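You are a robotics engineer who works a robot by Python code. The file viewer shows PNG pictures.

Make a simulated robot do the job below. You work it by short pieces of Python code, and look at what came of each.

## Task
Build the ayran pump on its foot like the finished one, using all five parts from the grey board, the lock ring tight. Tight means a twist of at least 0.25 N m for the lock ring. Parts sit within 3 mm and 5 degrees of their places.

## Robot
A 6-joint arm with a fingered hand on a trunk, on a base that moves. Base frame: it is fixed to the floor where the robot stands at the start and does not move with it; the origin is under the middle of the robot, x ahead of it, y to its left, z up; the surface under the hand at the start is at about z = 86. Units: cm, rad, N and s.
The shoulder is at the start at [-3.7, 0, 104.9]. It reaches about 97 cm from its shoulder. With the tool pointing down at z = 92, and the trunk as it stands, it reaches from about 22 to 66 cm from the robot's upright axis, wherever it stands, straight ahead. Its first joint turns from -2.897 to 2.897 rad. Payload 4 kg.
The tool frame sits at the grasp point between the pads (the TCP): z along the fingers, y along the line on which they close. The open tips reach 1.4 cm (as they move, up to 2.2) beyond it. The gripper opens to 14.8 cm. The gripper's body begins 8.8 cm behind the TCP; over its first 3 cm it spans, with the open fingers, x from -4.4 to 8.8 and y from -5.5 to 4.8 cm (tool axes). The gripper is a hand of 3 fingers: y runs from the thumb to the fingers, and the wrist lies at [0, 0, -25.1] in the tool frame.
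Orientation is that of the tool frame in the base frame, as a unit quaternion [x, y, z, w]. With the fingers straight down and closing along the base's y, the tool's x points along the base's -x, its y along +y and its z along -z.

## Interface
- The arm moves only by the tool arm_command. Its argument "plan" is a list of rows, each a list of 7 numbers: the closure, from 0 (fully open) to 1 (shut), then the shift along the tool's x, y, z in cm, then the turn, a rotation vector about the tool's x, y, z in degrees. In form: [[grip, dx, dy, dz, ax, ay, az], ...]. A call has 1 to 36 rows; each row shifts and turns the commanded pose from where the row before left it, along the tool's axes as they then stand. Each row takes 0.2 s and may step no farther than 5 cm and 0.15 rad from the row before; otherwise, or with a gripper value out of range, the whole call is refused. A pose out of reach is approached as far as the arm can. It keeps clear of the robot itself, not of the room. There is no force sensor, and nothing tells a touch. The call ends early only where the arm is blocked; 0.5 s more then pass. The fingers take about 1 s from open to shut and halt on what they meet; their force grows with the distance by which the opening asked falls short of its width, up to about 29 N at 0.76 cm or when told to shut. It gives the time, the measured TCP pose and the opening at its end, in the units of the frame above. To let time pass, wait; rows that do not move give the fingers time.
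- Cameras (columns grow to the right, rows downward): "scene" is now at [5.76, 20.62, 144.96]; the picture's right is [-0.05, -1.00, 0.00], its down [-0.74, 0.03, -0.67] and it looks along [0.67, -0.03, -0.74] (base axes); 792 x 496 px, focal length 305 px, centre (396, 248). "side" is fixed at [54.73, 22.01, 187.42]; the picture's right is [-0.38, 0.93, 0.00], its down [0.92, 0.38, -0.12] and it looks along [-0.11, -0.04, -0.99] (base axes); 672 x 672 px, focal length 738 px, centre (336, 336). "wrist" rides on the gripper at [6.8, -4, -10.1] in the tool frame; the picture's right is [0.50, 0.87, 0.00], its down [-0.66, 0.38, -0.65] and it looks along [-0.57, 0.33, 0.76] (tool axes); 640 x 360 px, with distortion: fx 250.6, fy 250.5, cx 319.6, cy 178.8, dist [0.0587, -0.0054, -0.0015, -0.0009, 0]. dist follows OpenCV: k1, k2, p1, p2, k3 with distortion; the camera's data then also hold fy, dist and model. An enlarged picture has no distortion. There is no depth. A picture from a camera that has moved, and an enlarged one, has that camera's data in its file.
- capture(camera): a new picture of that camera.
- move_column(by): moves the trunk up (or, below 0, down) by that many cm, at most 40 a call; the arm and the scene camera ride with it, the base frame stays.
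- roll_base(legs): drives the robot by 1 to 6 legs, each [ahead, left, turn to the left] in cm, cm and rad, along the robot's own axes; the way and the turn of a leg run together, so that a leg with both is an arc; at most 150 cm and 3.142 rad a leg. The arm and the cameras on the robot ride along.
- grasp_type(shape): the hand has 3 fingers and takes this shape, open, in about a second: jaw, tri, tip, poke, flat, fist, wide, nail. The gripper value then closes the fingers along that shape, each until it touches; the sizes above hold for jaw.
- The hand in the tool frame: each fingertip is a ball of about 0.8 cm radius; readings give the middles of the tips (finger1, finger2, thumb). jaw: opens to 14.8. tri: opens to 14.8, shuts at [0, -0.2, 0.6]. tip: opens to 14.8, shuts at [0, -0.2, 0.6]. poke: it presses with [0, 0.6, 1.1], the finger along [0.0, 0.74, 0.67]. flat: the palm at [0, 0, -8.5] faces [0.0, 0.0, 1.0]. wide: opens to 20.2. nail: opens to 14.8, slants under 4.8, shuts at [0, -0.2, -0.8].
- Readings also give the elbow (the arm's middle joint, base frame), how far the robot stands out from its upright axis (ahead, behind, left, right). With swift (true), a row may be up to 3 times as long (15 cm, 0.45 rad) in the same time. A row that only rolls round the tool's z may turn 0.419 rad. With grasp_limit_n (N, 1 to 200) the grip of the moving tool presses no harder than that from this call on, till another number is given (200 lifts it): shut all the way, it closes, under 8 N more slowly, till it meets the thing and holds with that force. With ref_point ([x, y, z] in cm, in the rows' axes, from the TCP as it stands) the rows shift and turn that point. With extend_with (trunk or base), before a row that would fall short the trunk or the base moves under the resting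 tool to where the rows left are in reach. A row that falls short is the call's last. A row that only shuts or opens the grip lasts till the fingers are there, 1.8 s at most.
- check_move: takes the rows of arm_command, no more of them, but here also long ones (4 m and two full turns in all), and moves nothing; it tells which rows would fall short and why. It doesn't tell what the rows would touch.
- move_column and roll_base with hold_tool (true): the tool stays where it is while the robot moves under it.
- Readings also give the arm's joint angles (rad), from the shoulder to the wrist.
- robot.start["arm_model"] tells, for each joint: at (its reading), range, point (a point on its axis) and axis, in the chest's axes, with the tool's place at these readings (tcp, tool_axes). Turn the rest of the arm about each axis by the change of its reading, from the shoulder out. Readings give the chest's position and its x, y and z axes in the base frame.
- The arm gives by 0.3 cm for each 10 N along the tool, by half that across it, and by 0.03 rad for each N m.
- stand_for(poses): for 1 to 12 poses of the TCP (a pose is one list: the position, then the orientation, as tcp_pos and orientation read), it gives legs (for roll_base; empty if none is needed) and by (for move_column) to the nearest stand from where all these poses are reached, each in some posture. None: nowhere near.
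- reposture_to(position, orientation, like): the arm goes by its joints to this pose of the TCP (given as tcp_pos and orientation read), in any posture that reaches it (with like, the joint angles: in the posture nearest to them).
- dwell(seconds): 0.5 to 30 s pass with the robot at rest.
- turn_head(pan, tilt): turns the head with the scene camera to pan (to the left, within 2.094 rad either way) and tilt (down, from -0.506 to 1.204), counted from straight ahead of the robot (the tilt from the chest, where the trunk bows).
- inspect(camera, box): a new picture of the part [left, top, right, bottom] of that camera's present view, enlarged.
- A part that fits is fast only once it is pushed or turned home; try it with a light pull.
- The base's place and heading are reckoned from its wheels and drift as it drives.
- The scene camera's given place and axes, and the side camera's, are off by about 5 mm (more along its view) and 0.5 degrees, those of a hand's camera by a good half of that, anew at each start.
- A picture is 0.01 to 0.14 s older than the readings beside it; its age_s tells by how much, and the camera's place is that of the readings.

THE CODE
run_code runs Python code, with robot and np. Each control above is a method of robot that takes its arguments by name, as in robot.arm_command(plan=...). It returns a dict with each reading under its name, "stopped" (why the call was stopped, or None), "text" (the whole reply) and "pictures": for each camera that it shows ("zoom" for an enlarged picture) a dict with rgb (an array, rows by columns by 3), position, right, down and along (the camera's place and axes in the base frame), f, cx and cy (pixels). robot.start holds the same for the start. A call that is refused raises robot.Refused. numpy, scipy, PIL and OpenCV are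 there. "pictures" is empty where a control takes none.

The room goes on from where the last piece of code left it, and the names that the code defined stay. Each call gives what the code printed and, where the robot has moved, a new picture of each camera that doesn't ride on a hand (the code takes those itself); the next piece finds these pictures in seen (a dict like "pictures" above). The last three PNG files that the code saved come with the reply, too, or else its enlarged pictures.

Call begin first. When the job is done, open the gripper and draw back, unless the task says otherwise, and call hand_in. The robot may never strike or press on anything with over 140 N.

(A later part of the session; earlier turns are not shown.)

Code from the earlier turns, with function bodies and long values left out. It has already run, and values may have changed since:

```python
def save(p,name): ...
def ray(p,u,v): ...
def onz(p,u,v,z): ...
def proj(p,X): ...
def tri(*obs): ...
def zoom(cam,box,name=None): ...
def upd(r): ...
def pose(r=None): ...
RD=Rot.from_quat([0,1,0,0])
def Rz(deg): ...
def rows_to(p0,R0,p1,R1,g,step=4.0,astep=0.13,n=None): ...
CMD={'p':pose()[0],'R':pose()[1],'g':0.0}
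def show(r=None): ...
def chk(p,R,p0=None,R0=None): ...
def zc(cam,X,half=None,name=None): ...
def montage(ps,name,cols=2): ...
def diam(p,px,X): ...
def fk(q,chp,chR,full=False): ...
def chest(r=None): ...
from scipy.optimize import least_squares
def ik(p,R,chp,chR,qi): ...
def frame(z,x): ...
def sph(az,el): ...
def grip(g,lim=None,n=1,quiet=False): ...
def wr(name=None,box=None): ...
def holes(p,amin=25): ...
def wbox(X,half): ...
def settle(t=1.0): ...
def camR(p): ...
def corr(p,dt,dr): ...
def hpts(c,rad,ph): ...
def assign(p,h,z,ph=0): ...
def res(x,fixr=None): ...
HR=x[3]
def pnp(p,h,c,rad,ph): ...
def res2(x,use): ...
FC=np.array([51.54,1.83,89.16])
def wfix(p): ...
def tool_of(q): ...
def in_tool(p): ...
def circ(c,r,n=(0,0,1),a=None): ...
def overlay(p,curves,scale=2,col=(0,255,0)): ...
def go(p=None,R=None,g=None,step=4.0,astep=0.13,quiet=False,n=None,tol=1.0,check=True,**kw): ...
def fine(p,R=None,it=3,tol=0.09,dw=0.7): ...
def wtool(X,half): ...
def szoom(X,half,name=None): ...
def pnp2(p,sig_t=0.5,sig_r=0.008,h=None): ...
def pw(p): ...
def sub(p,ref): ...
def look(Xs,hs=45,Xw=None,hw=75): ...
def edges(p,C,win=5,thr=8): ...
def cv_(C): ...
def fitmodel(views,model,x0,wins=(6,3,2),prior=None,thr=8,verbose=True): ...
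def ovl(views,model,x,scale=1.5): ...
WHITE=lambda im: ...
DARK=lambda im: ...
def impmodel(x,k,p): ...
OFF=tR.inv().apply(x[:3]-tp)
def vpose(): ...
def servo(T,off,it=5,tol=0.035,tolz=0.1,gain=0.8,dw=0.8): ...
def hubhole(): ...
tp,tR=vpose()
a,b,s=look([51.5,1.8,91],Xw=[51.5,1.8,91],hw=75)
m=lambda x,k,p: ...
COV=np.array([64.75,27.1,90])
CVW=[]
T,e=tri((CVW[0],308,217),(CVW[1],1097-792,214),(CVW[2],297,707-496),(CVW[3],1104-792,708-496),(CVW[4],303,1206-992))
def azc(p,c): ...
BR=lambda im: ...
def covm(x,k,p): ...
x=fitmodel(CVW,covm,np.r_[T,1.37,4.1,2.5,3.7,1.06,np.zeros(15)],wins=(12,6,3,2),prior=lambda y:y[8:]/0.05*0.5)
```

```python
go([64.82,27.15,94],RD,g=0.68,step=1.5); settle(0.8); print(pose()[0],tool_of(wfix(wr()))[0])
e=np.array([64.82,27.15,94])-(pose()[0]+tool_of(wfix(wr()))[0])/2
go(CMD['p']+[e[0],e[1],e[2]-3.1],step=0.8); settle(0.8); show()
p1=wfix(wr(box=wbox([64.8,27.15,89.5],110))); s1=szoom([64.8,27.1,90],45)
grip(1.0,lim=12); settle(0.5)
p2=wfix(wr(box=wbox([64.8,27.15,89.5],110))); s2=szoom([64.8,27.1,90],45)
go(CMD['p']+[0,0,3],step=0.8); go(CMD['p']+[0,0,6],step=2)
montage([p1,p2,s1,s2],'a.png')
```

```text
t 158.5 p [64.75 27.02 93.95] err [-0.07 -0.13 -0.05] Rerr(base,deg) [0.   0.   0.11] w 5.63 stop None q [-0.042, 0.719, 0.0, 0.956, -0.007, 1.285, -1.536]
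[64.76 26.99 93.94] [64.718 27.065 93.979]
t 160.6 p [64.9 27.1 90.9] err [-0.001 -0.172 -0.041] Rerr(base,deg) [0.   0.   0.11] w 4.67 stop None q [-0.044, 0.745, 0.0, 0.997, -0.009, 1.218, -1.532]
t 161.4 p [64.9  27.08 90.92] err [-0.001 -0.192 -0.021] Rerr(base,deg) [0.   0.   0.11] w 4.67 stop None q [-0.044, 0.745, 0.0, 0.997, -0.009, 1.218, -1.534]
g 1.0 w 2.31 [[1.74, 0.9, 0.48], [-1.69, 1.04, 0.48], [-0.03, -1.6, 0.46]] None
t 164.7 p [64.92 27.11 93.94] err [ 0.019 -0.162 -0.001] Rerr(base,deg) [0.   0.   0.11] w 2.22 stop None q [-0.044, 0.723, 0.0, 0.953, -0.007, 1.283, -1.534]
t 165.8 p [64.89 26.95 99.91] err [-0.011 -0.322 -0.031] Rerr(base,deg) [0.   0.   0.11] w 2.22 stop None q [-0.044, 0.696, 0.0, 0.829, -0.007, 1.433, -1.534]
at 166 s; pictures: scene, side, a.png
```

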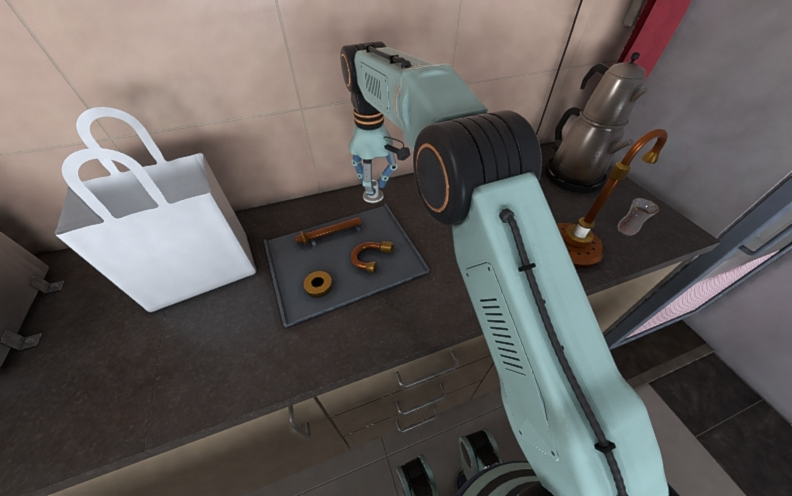

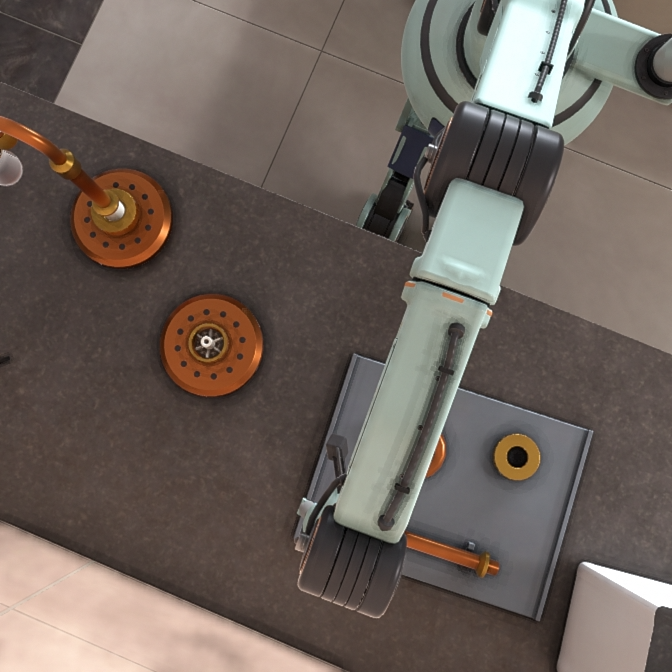

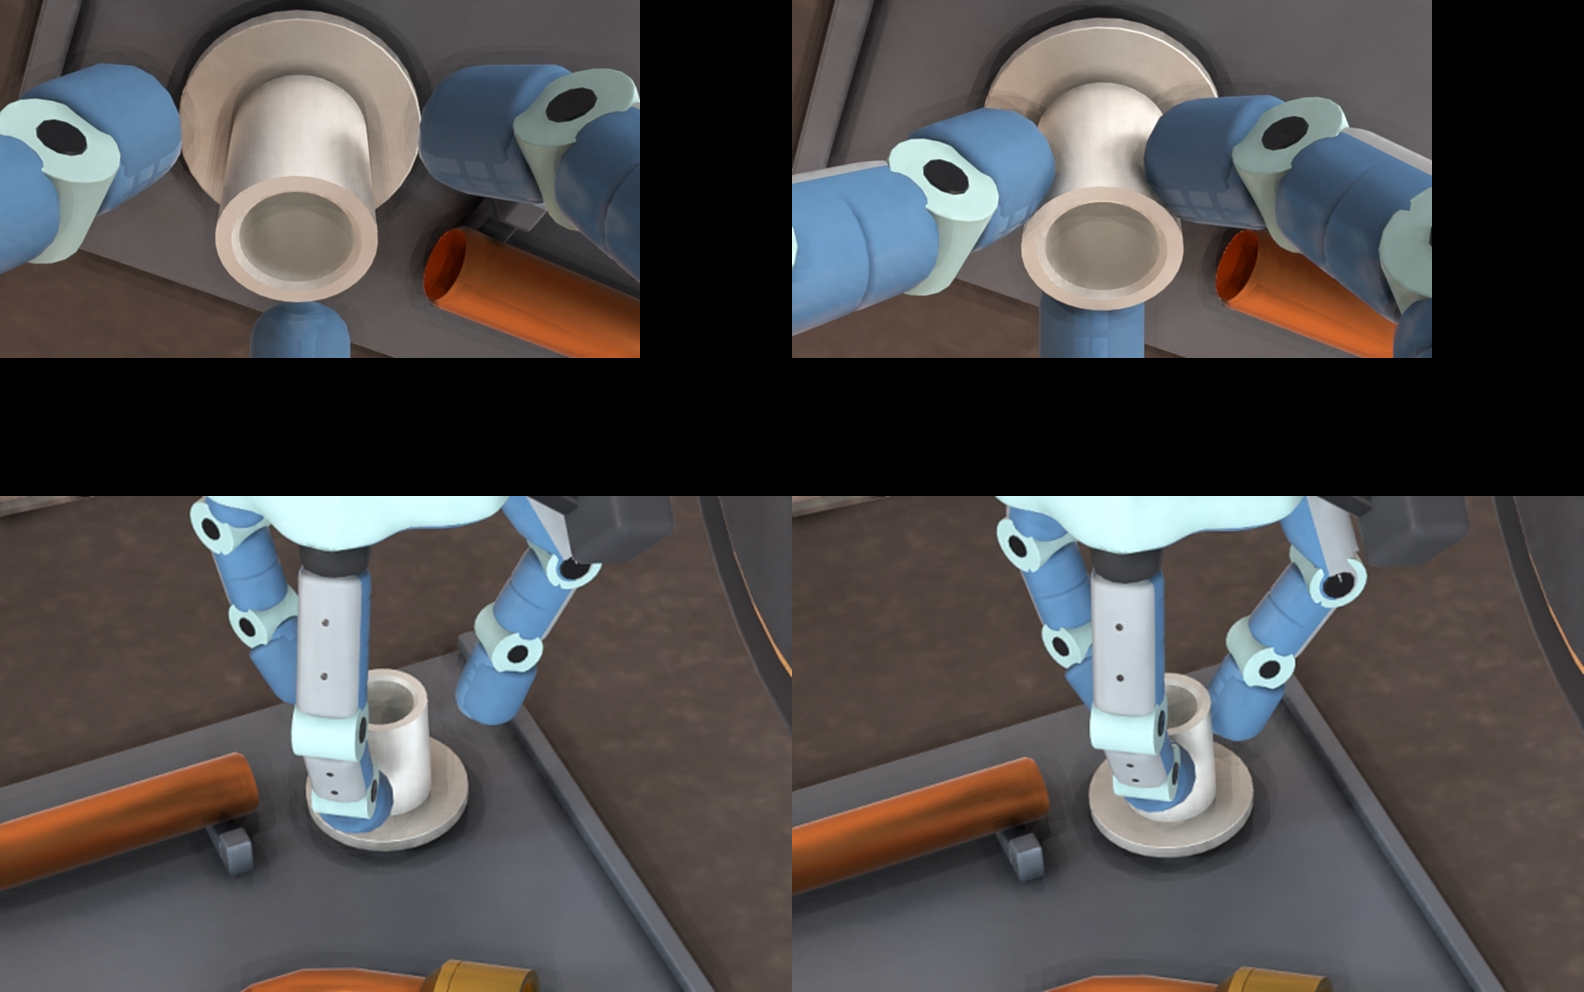

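```python
go([51.55,1.85,100],step=3); go([51.55,1.85,97],step=1); upd(robot.turn_head(pan=-0.7,tilt=0.75)); settle()
a,b,s=look([51.5,1.8,92.5],Xw=[51.5,1.8,95.3],hw=95)
tp,tR=tool_of(b); print(tp)
def nrm(x): n=np.array([x[3],x[4],1]); return n/np.linalg.norm(n)
def covm2(x,k,p):
    n=nrm(x); c=x[:3]; az=azc(p,c)
    if k==0: return [circ(c,2.47,n,a=az+np.arange(-62,63,2)),circ(c+n*0.41,2.47,n,a=az+np.arange(-50,51,2)),circ(c+n*3.73,0.973,n),circ(c+n*x[5],x[6],n)]
    return [circ(c,2.47,n,a=az+np.arange(-80,81,3)),circ(c+n*0.41,2.47,n,a=az+np.arange(-60,61,3))]
x0=[tp[0],tp[1]+.2,tp[2]-3.2,0,0,3.85,1.38]
x=fitmodel([a,s],covm2,x0,wins=(4,3,2),prior=lambda y:np.r_[y[3:5]/0.05])
montage(ovl([a,s],covm2,x),'a.png',1)
```

```text
t 168.3 p [ 51.46   1.67 100.23] err [-0.09 -0.18  0.23] Rerr(base,deg) [0.11 0.   0.11] w 2.24 stop None q [0.443, 0.417, 0.0, 1.354, 0.086, 1.206, -2.046]
t 169.4 p [51.43  1.54 97.11] err [-0.12 -0.31  0.11] Rerr(base,deg) [0.   0.   0.11] w 2.23 stop None q [0.44, 0.443, 0.0, 1.401, 0.086, 1.134, -2.049]
[51.429  1.588 97.084]
fit [51.521  1.887 93.869  0.005 -0.002  3.82   1.411] n [[40, 24, 52, 62], [54, 41]] med 0.27 inl 0.88
at 172 s; pictures: scene, side, a.png
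```

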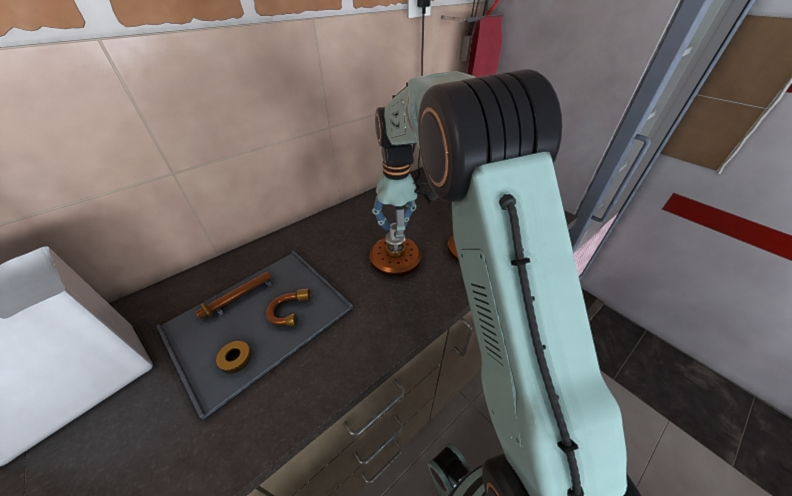

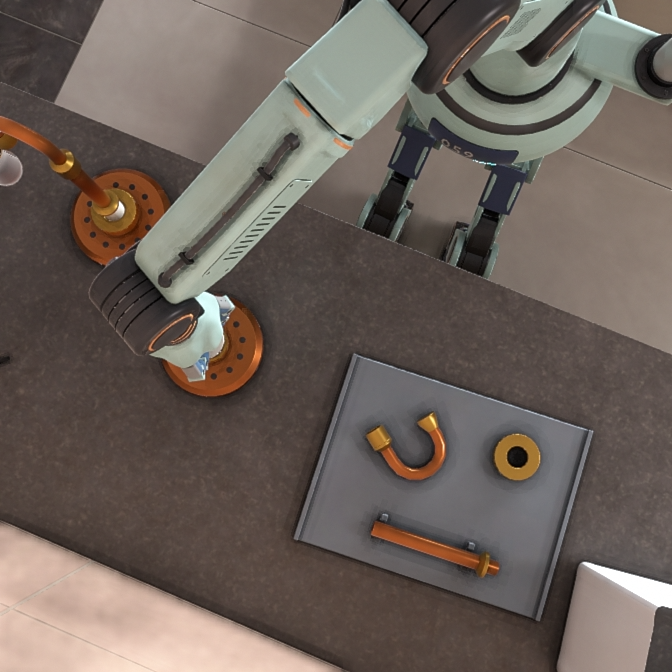

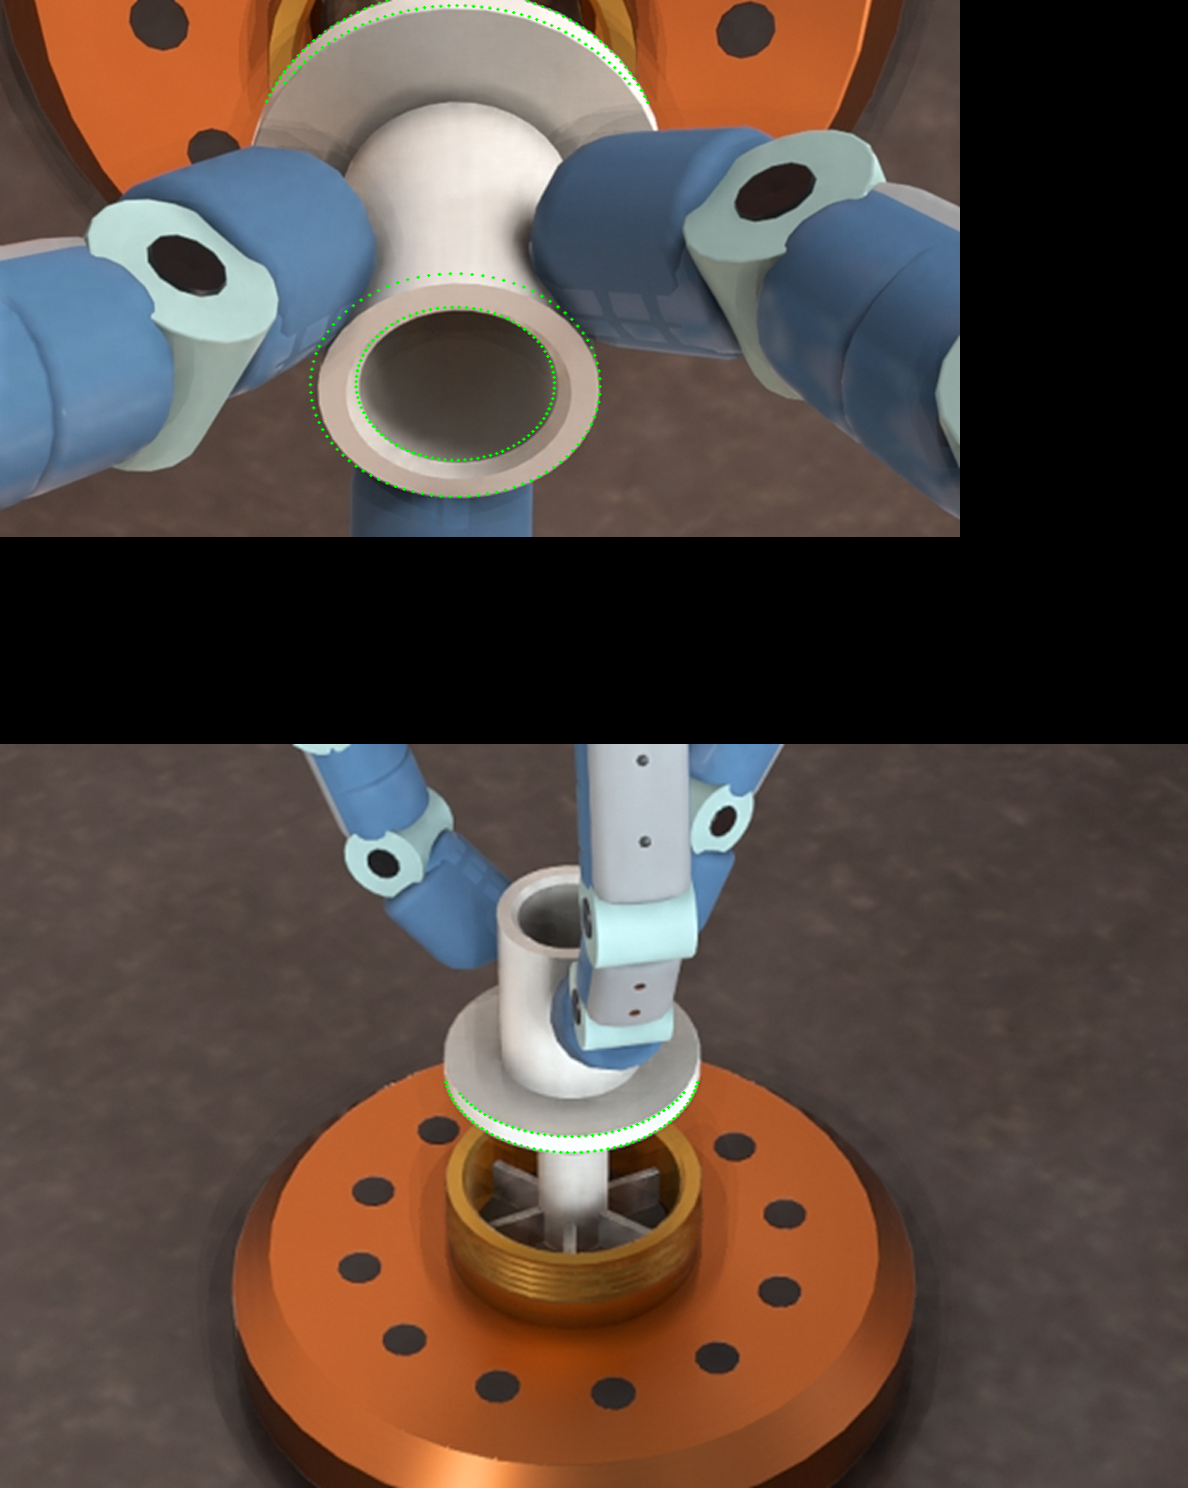

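```python
a,b,s=look([51.5,1.8,92.5],Xw=[51.5,1.8,94.6],hw=100)
x[5:]=[3.88,1.35]
x=fitmodel([a,s],covm2,x,wins=(6,4,3,2),prior=lambda y:np.r_[y[3:5]/0.05])
tp,tR=tool_of(b); OFF=tR.inv().apply(x[:3]-tp); XI=x.copy(); print(OFF)
servo([*FC[:2],92.8],OFF,it=2,tol=0.06)
servo([*FC[:2],91.7],OFF,it=3,tol=0.05)
a,b,s=look([51.5,1.8,92],Xw=[51.5,1.8,92.6],hw=100)
tp,tR=tool_of(b); x0=XI.copy(); x0[:3]=tp+tR.apply(OFF)
x=fitmodel([a,s],covm2,x0,wins=(3,2),prior=lambda y:np.r_[y[3:5]/0.05])
montage(ovl([a,s],covm2,x),'a.png',1)
```

```text
fit [51.515  1.881 93.887  0.006  0.01   3.849  1.368] n [[63, 51, 90, 89], [54, 41]] med 0.24 inl 0.94
[-0.095  0.298  3.197]
  at [51.515  1.881 93.886] e [ 0.025 -0.051 -1.086] cmd [51.55  1.85 97.  ]
  at [51.583  1.819 92.799] e [-0.043  0.011  0.001] cmd [51.575  1.799 95.914]
  at [51.583  1.821 92.799] e [-0.043  0.009 -1.099] cmd [51.575  1.799 95.914]
  at [51.521  1.873 91.779] e [ 0.019 -0.043 -0.079] cmd [51.533  1.808 94.815]
fit [51.528  1.87  91.783  0.003  0.008  3.85   1.369] n [[63, 44, 90, 89], [54, 41]] med 0.23 inl 0.9
at 176 s; pictures: scene, side, a.png
```

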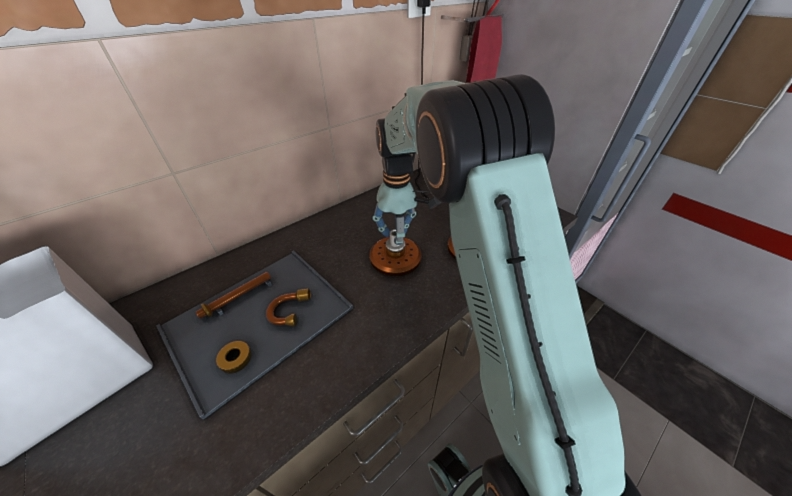

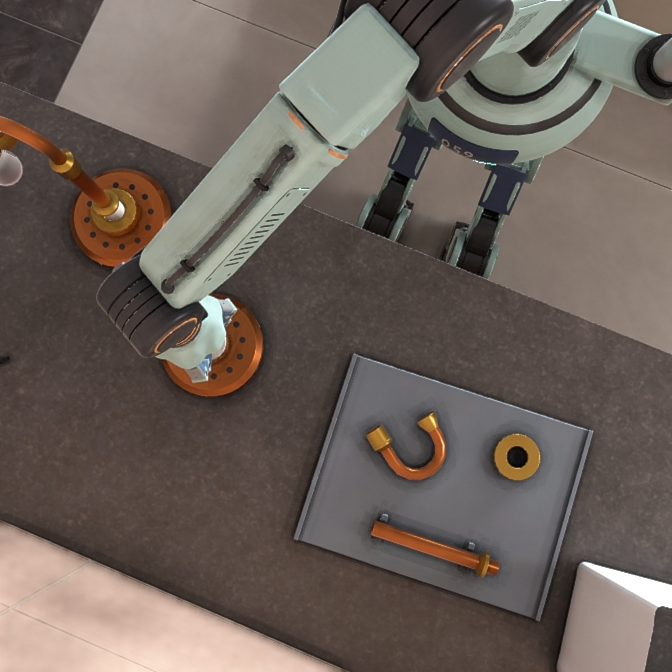

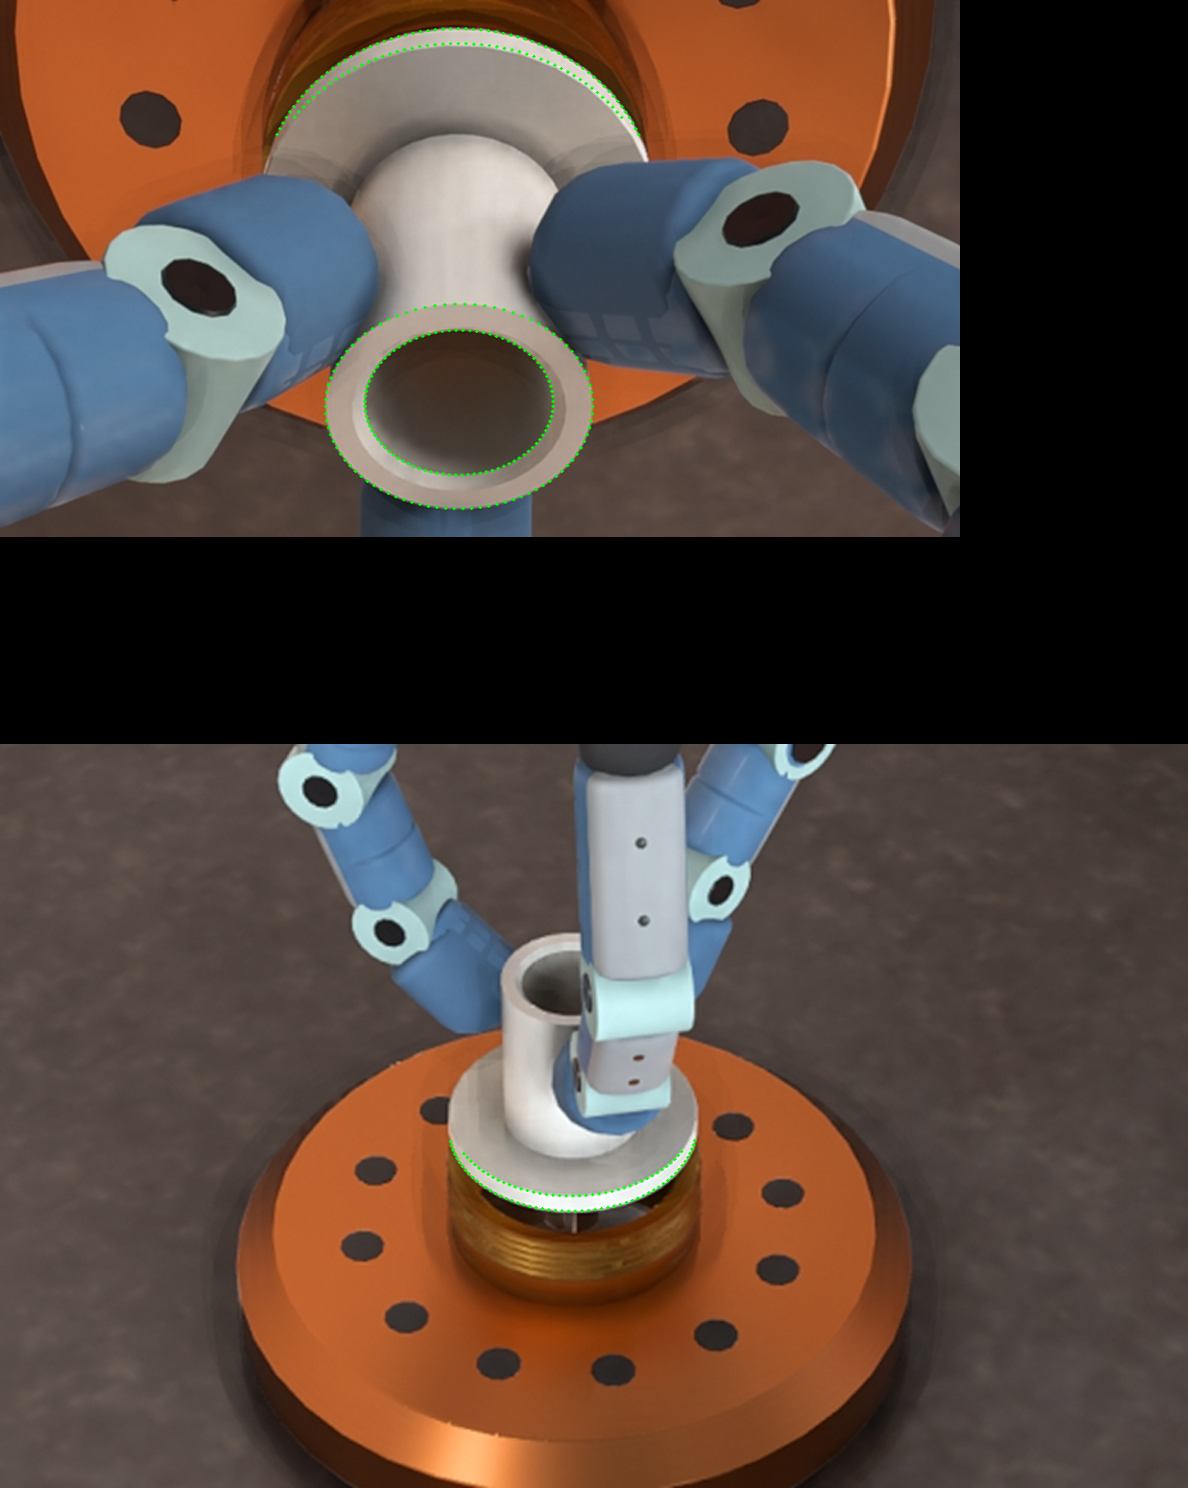

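```python
def covfit(dz=0):
    global a,b,s
    a,b,s=look([51.5,1.8,92],Xw=[51.5,1.8,92],hw=100)
    tp,tR=tool_of(b); x0=XI.copy(); x0[:3]=tp+tR.apply(OFF); print('hand says',x0[:3],'cmd',CMD['p'])
    return fitmodel([a,s],covm2,x0,wins=(5,3,2),prior=lambda y:np.r_[y[3:5]/0.05])
for dz,dxy in [(-0.5,[0.01,-0.02]),(-0.35,[0,0]),(-0.2,[0,0])]:
    go(CMD['p']+[*dxy,dz],step=0.2,quiet=True,check=False); settle(0.7); x=covfit()
montage(ovl([a,s],covm2,x),'a.png',1)
```

```text
hand says [51.573  1.932 91.227] cmd [51.543  1.788 94.315]
fit [51.583  1.931 91.223  0.003  0.006  3.851  1.369] n [[63, 46, 90, 88], [54, 41]] med 0.25 inl 0.91
hand says [51.638  1.857 90.925] cmd [51.543  1.788 93.965]
fit [51.641  1.87  90.94   0.005  0.001  3.852  1.37 ] n [[63, 43, 90, 89], [54, 41]] med 0.25 inl 0.91
hand says [51.636  1.858 90.9  ] cmd [51.543  1.788 93.765]
fit [51.639  1.871 90.946  0.005  0.001  3.851  1.37 ] n [[63, 44, 90, 88], [54, 41]] med 0.25 inl 0.91
at 180 s; pictures: scene, side, a.png
```

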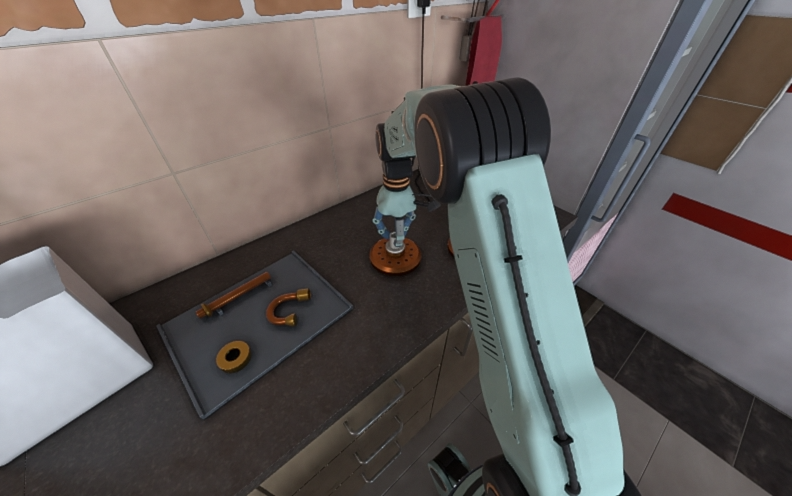

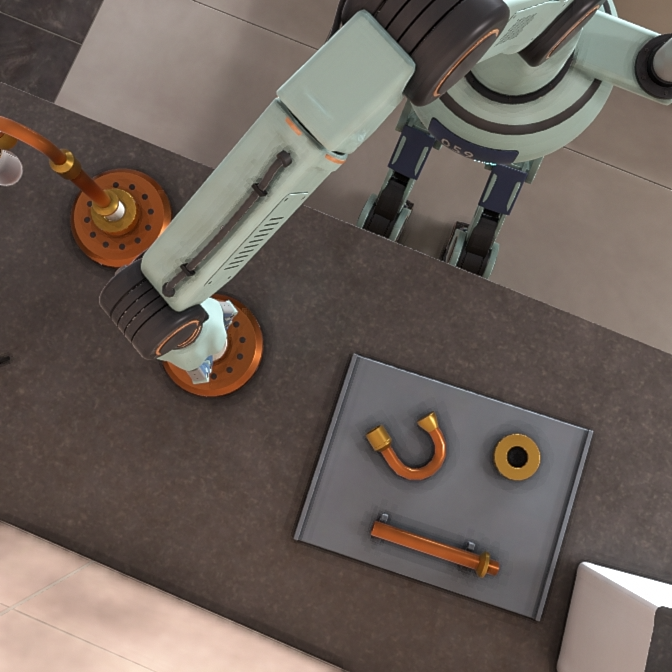

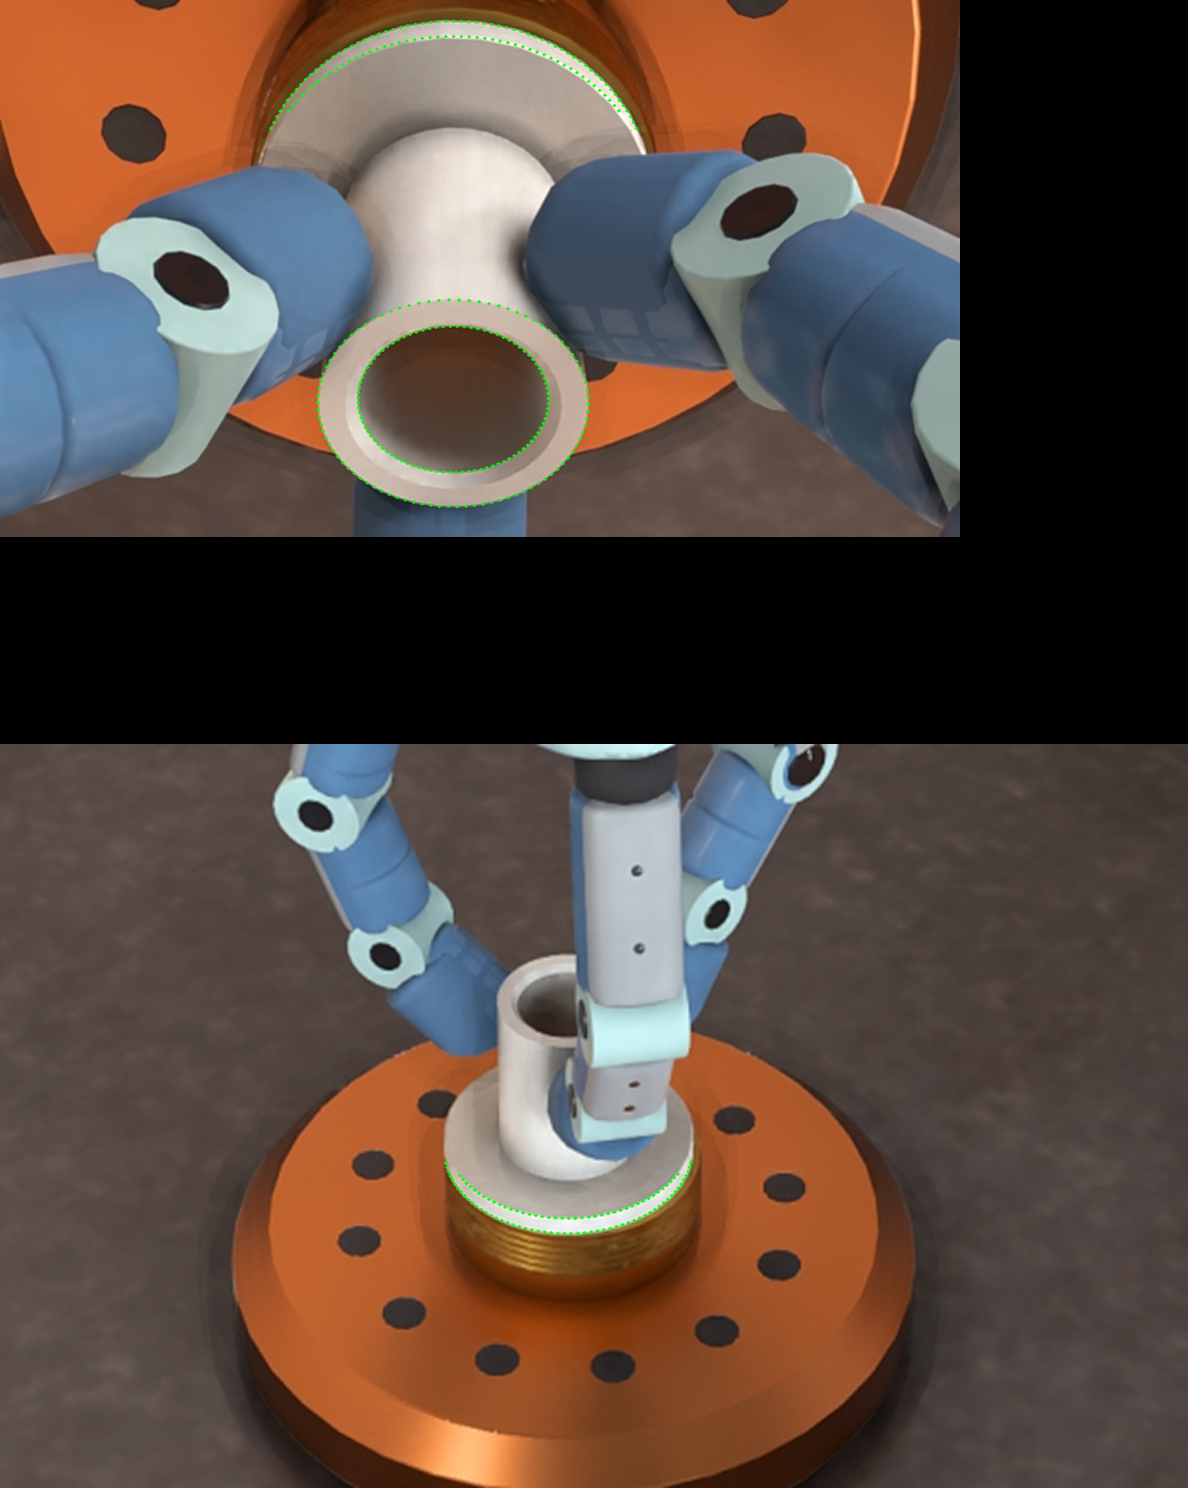

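```python
go(CMD['p']+[-0.09,-0.04,0.17],quiet=True,check=False); settle(0.8); x=covfit()
for i in range(3):
    e=FC[:2]-x[:2]
    if np.abs(e).max()<0.045: break
    go(CMD['p']+[*(e*0.8),0],quiet=True,check=False); settle(0.8); x=covfit()
grip(0.72); settle(0.5); x=covfit()
go(CMD['p']+[0,0,3.5],step=1); settle()
a,b,s=look([51.5,1.8,92],Xw=[51.5,1.8,92.5],hw=90)
x=fitmodel([a,s],covm2,x,wins=(5,3,2),prior=lambda y:np.r_[y[3:5]/0.05])
montage(ovl([a,s],covm2,x),'a.png',1)
```

```text
hand says [51.541  1.848 90.906] cmd [51.453  1.748 93.935]
fit [51.56   1.865 90.941  0.005  0.001  3.851  1.37 ] n [[63, 42, 90, 88], [54, 39]] med 0.25 inl 0.9
g 0.72 w 4.32 [[2.56, 1.5, 0.55], [-2.51, 1.48, 0.55], [-0.1, -2.94, 0.67]] None
hand says [51.515  1.846 90.833] cmd [51.453  1.748 93.935]
fit [51.547  1.865 90.947  0.002  0.001  3.852  1.369] n [[63, 43, 90, 85], [54, 39]] med 0.25 inl 0.9
t 184.6 p [51.33  1.74 97.57] err [-0.123 -0.008  0.135] Rerr(base,deg) [0.   0.   0.11] w 4.3 stop None q [0.44, 0.436, 0.0, 1.4, 0.086, 1.143, -2.047]
fit [51.548  1.865 90.928  0.004  0.002  3.855  1.369] n [[63, 51, 90, 88], [54, 41]] med 0.25 inl 0.94
at 186 s; pictures: scene, side, a.png
```

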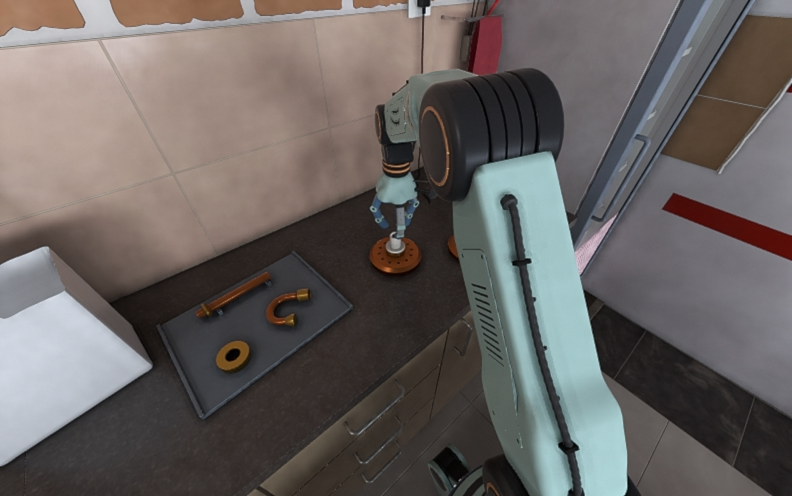

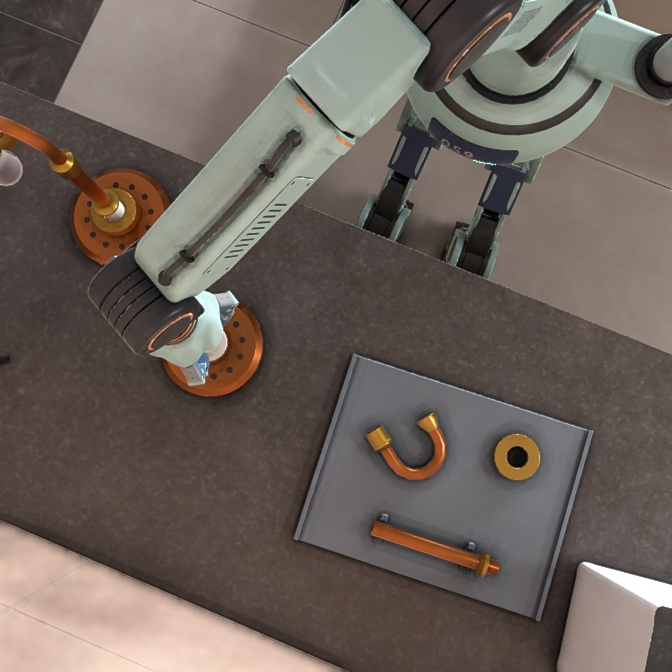

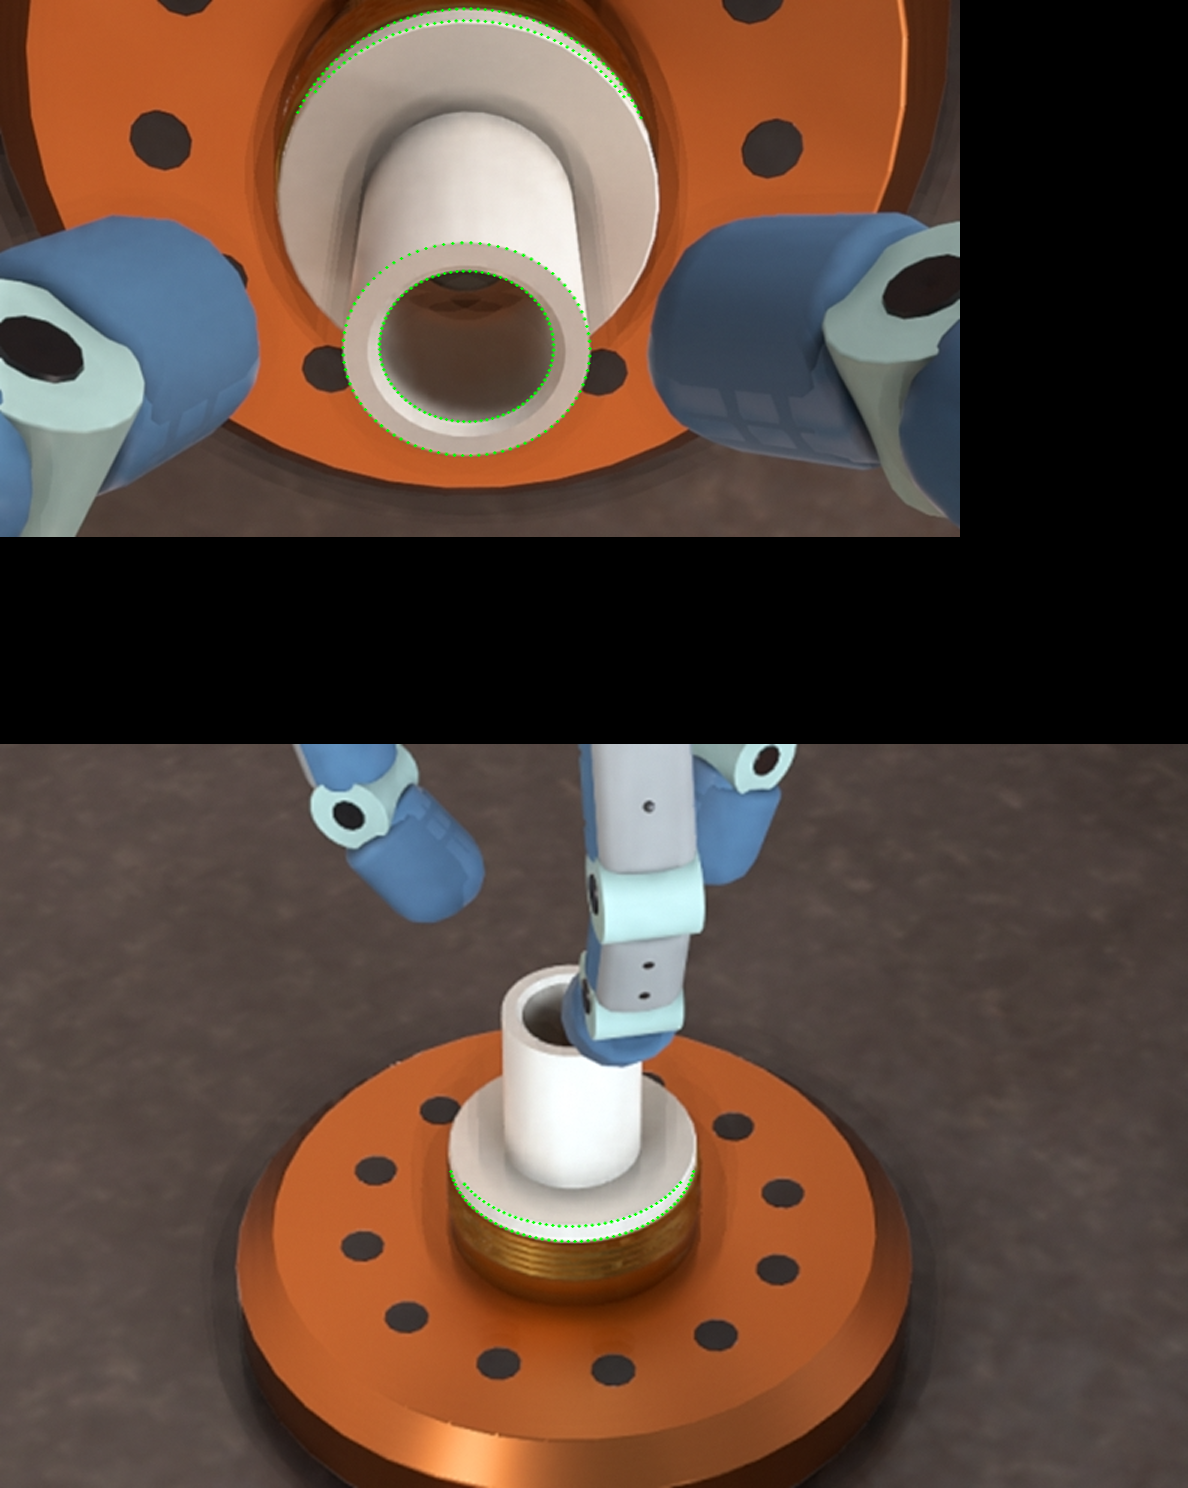

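```python
go([51.5,1.9,102],quiet=True)
RNG=np.array([49.95,45.4,89]); RV=[]
go([48,25,102],g=0.3,quiet=True)
for p,yaw in [([45,42,97],0),([49,42,96],50),([48,46,96],-60),([49.95,45.4,95],0)]:
    go(p,Rz(yaw)*RD,g=0.3,quiet=True); settle(); RV.append(wfix(wr(box=wbox(RNG,100))))
montage(RV,'a.png')
upd(robot.turn_head(pan=-0.9,tilt=0.7))
F_lo=szoom([40,-16.5,91.5],40,'b.png'); F_hi=szoom([40,-19,105],80,'c.png'); F_top=szoom([40,-19.5,112],40)
F_side=zoom('side',[62,160,182,280])
```

```text
at 202 s; pictures: scene, side, a.png, b.png, c.png
```

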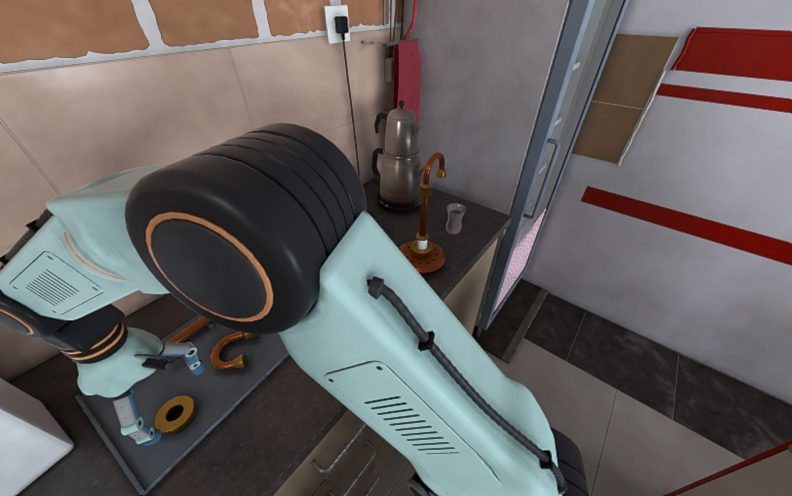

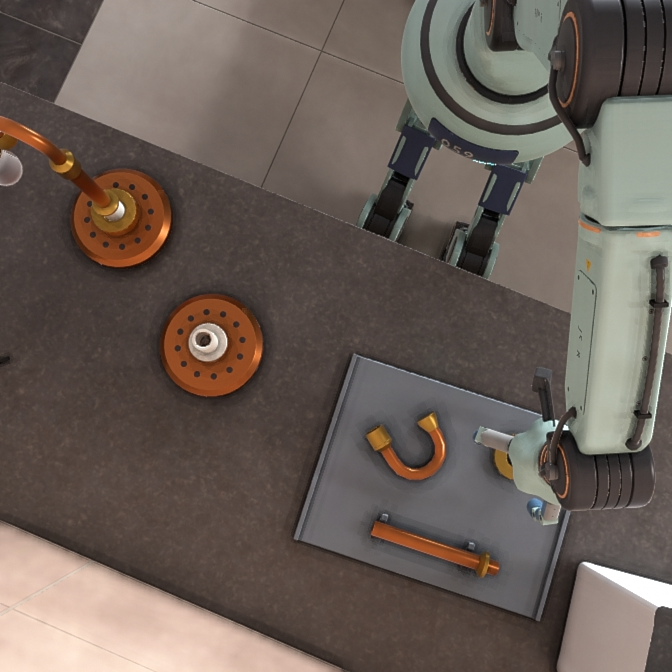

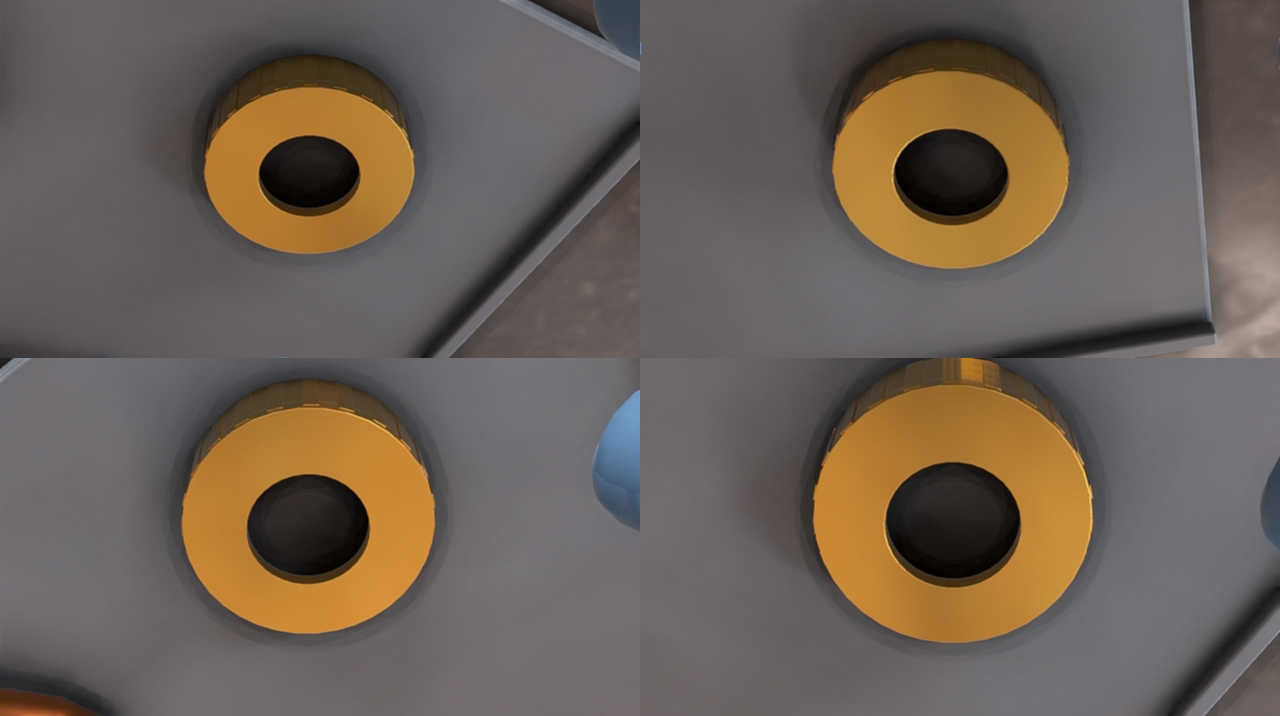

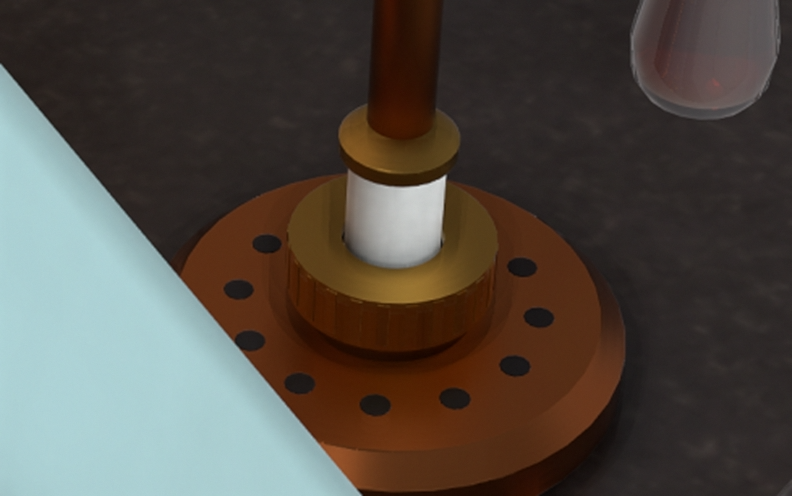

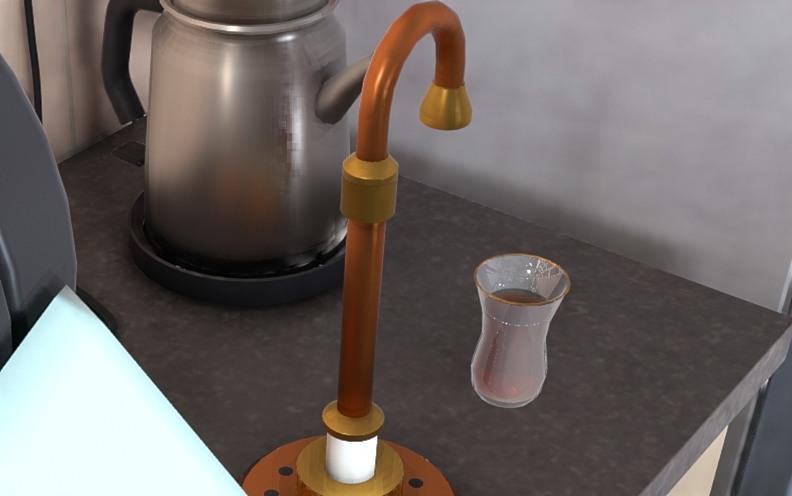

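```python
T,e=tri((RV[0],309,175),(RV[1],951-640,176),(RV[2],308,528-358),(RV[3],953-640,525-358)); print(T,e)
GOLD=lambda im: im[...,0]-im[...,2]
NG=lambda im: -(im[...,0]-im[...,2])
def ringm(x,k,p):
    c=x[:3]+x[6+3*k:9+3*k]; az=azc(p,T)
    return [(circ(c,x[3]),GOLD),(circ(c,x[4]),NG),(circ(c-[0,0,x[5]],x[3],a=az+np.arange(-60,61,3)),GOLD)]
x=fitmodel(RV,ringm,np.r_[T,2.97,1.46,1.7,np.zeros(12)],wins=(10,6,3,2),prior=lambda y:y[6:]/0.05*0.5,thr=3); XR=x.copy()
montage(ovl(RV,ringm,x,1.3),'a.png')
# finished pump
hf=np.array([(267,244),(238,289),(249,341),(300,383),(375,405),(455,398),(515,366),(539,317),(522,267)],float)
hf=np.c_[hf-.5,np.ones(9)]
af=assign(F_lo,hf,89.16,0)
s_=least_squares(lambda y:(proj(F_lo,hpts(y[:3],HR,y[3])[af])-hf[:,:2]-.5).ravel(),[40,-16.5,89.16,0]); print(s_.x,np.abs(s_.fun).max())
FF=s_.x[:3]
def zof(p,c,r,u,v):
    az=azc(p,c); f=lambda z:proj(p,circ([c[0],c[1],z[0]],r,a=[az]))[0][1]-v
    return least_squares(f,[95.]).x[0]-c[2]+89.16
print('ring top',zof(F_lo,FF,XR[3],392,304),'ring bottom',zof(F_lo,FF,XR[3],392,352),'collar bottom',zof(F_lo,FF,1.7,399,186),'collar edge top',zof(F_lo,FF,1.7,399,175))
print('socket bottom',zof(F_hi,FF,1.3,368,223),'socket top',zof(F_hi,FF,1.3,369,181),'collar',zof(F_hi,FF,1.7,353,441))
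montage([F_top],'b.png',1)
```

```text
[49.822 45.554 89.018] [0.1, 0.1, 0.03, 0.02]
fit [49.82  45.555 89.144  2.965  1.448  1.717 -0.029 -0.099 -0.018  0.006
  0.082  0.076  0.057  0.007 -0.033 -0.013 -0.009  0.014] n [[90, 90, 41], [90, 90, 41], [90, 90, 41], [90, 90, 30]] med 0.24 inl 1.0
[ 40.261 -16.439  89.516   0.068] 0.6499590752784457
ring top 91.70298089326494 ring bottom 89.91494616890263 collar bottom 94.88130925182331 collar edge top 95.2657037495404
socket bottom 108.0913053696579 socket top 110.36514346523799 collar 94.926137422902
at 202 s; pictures: a.png, b.png
```

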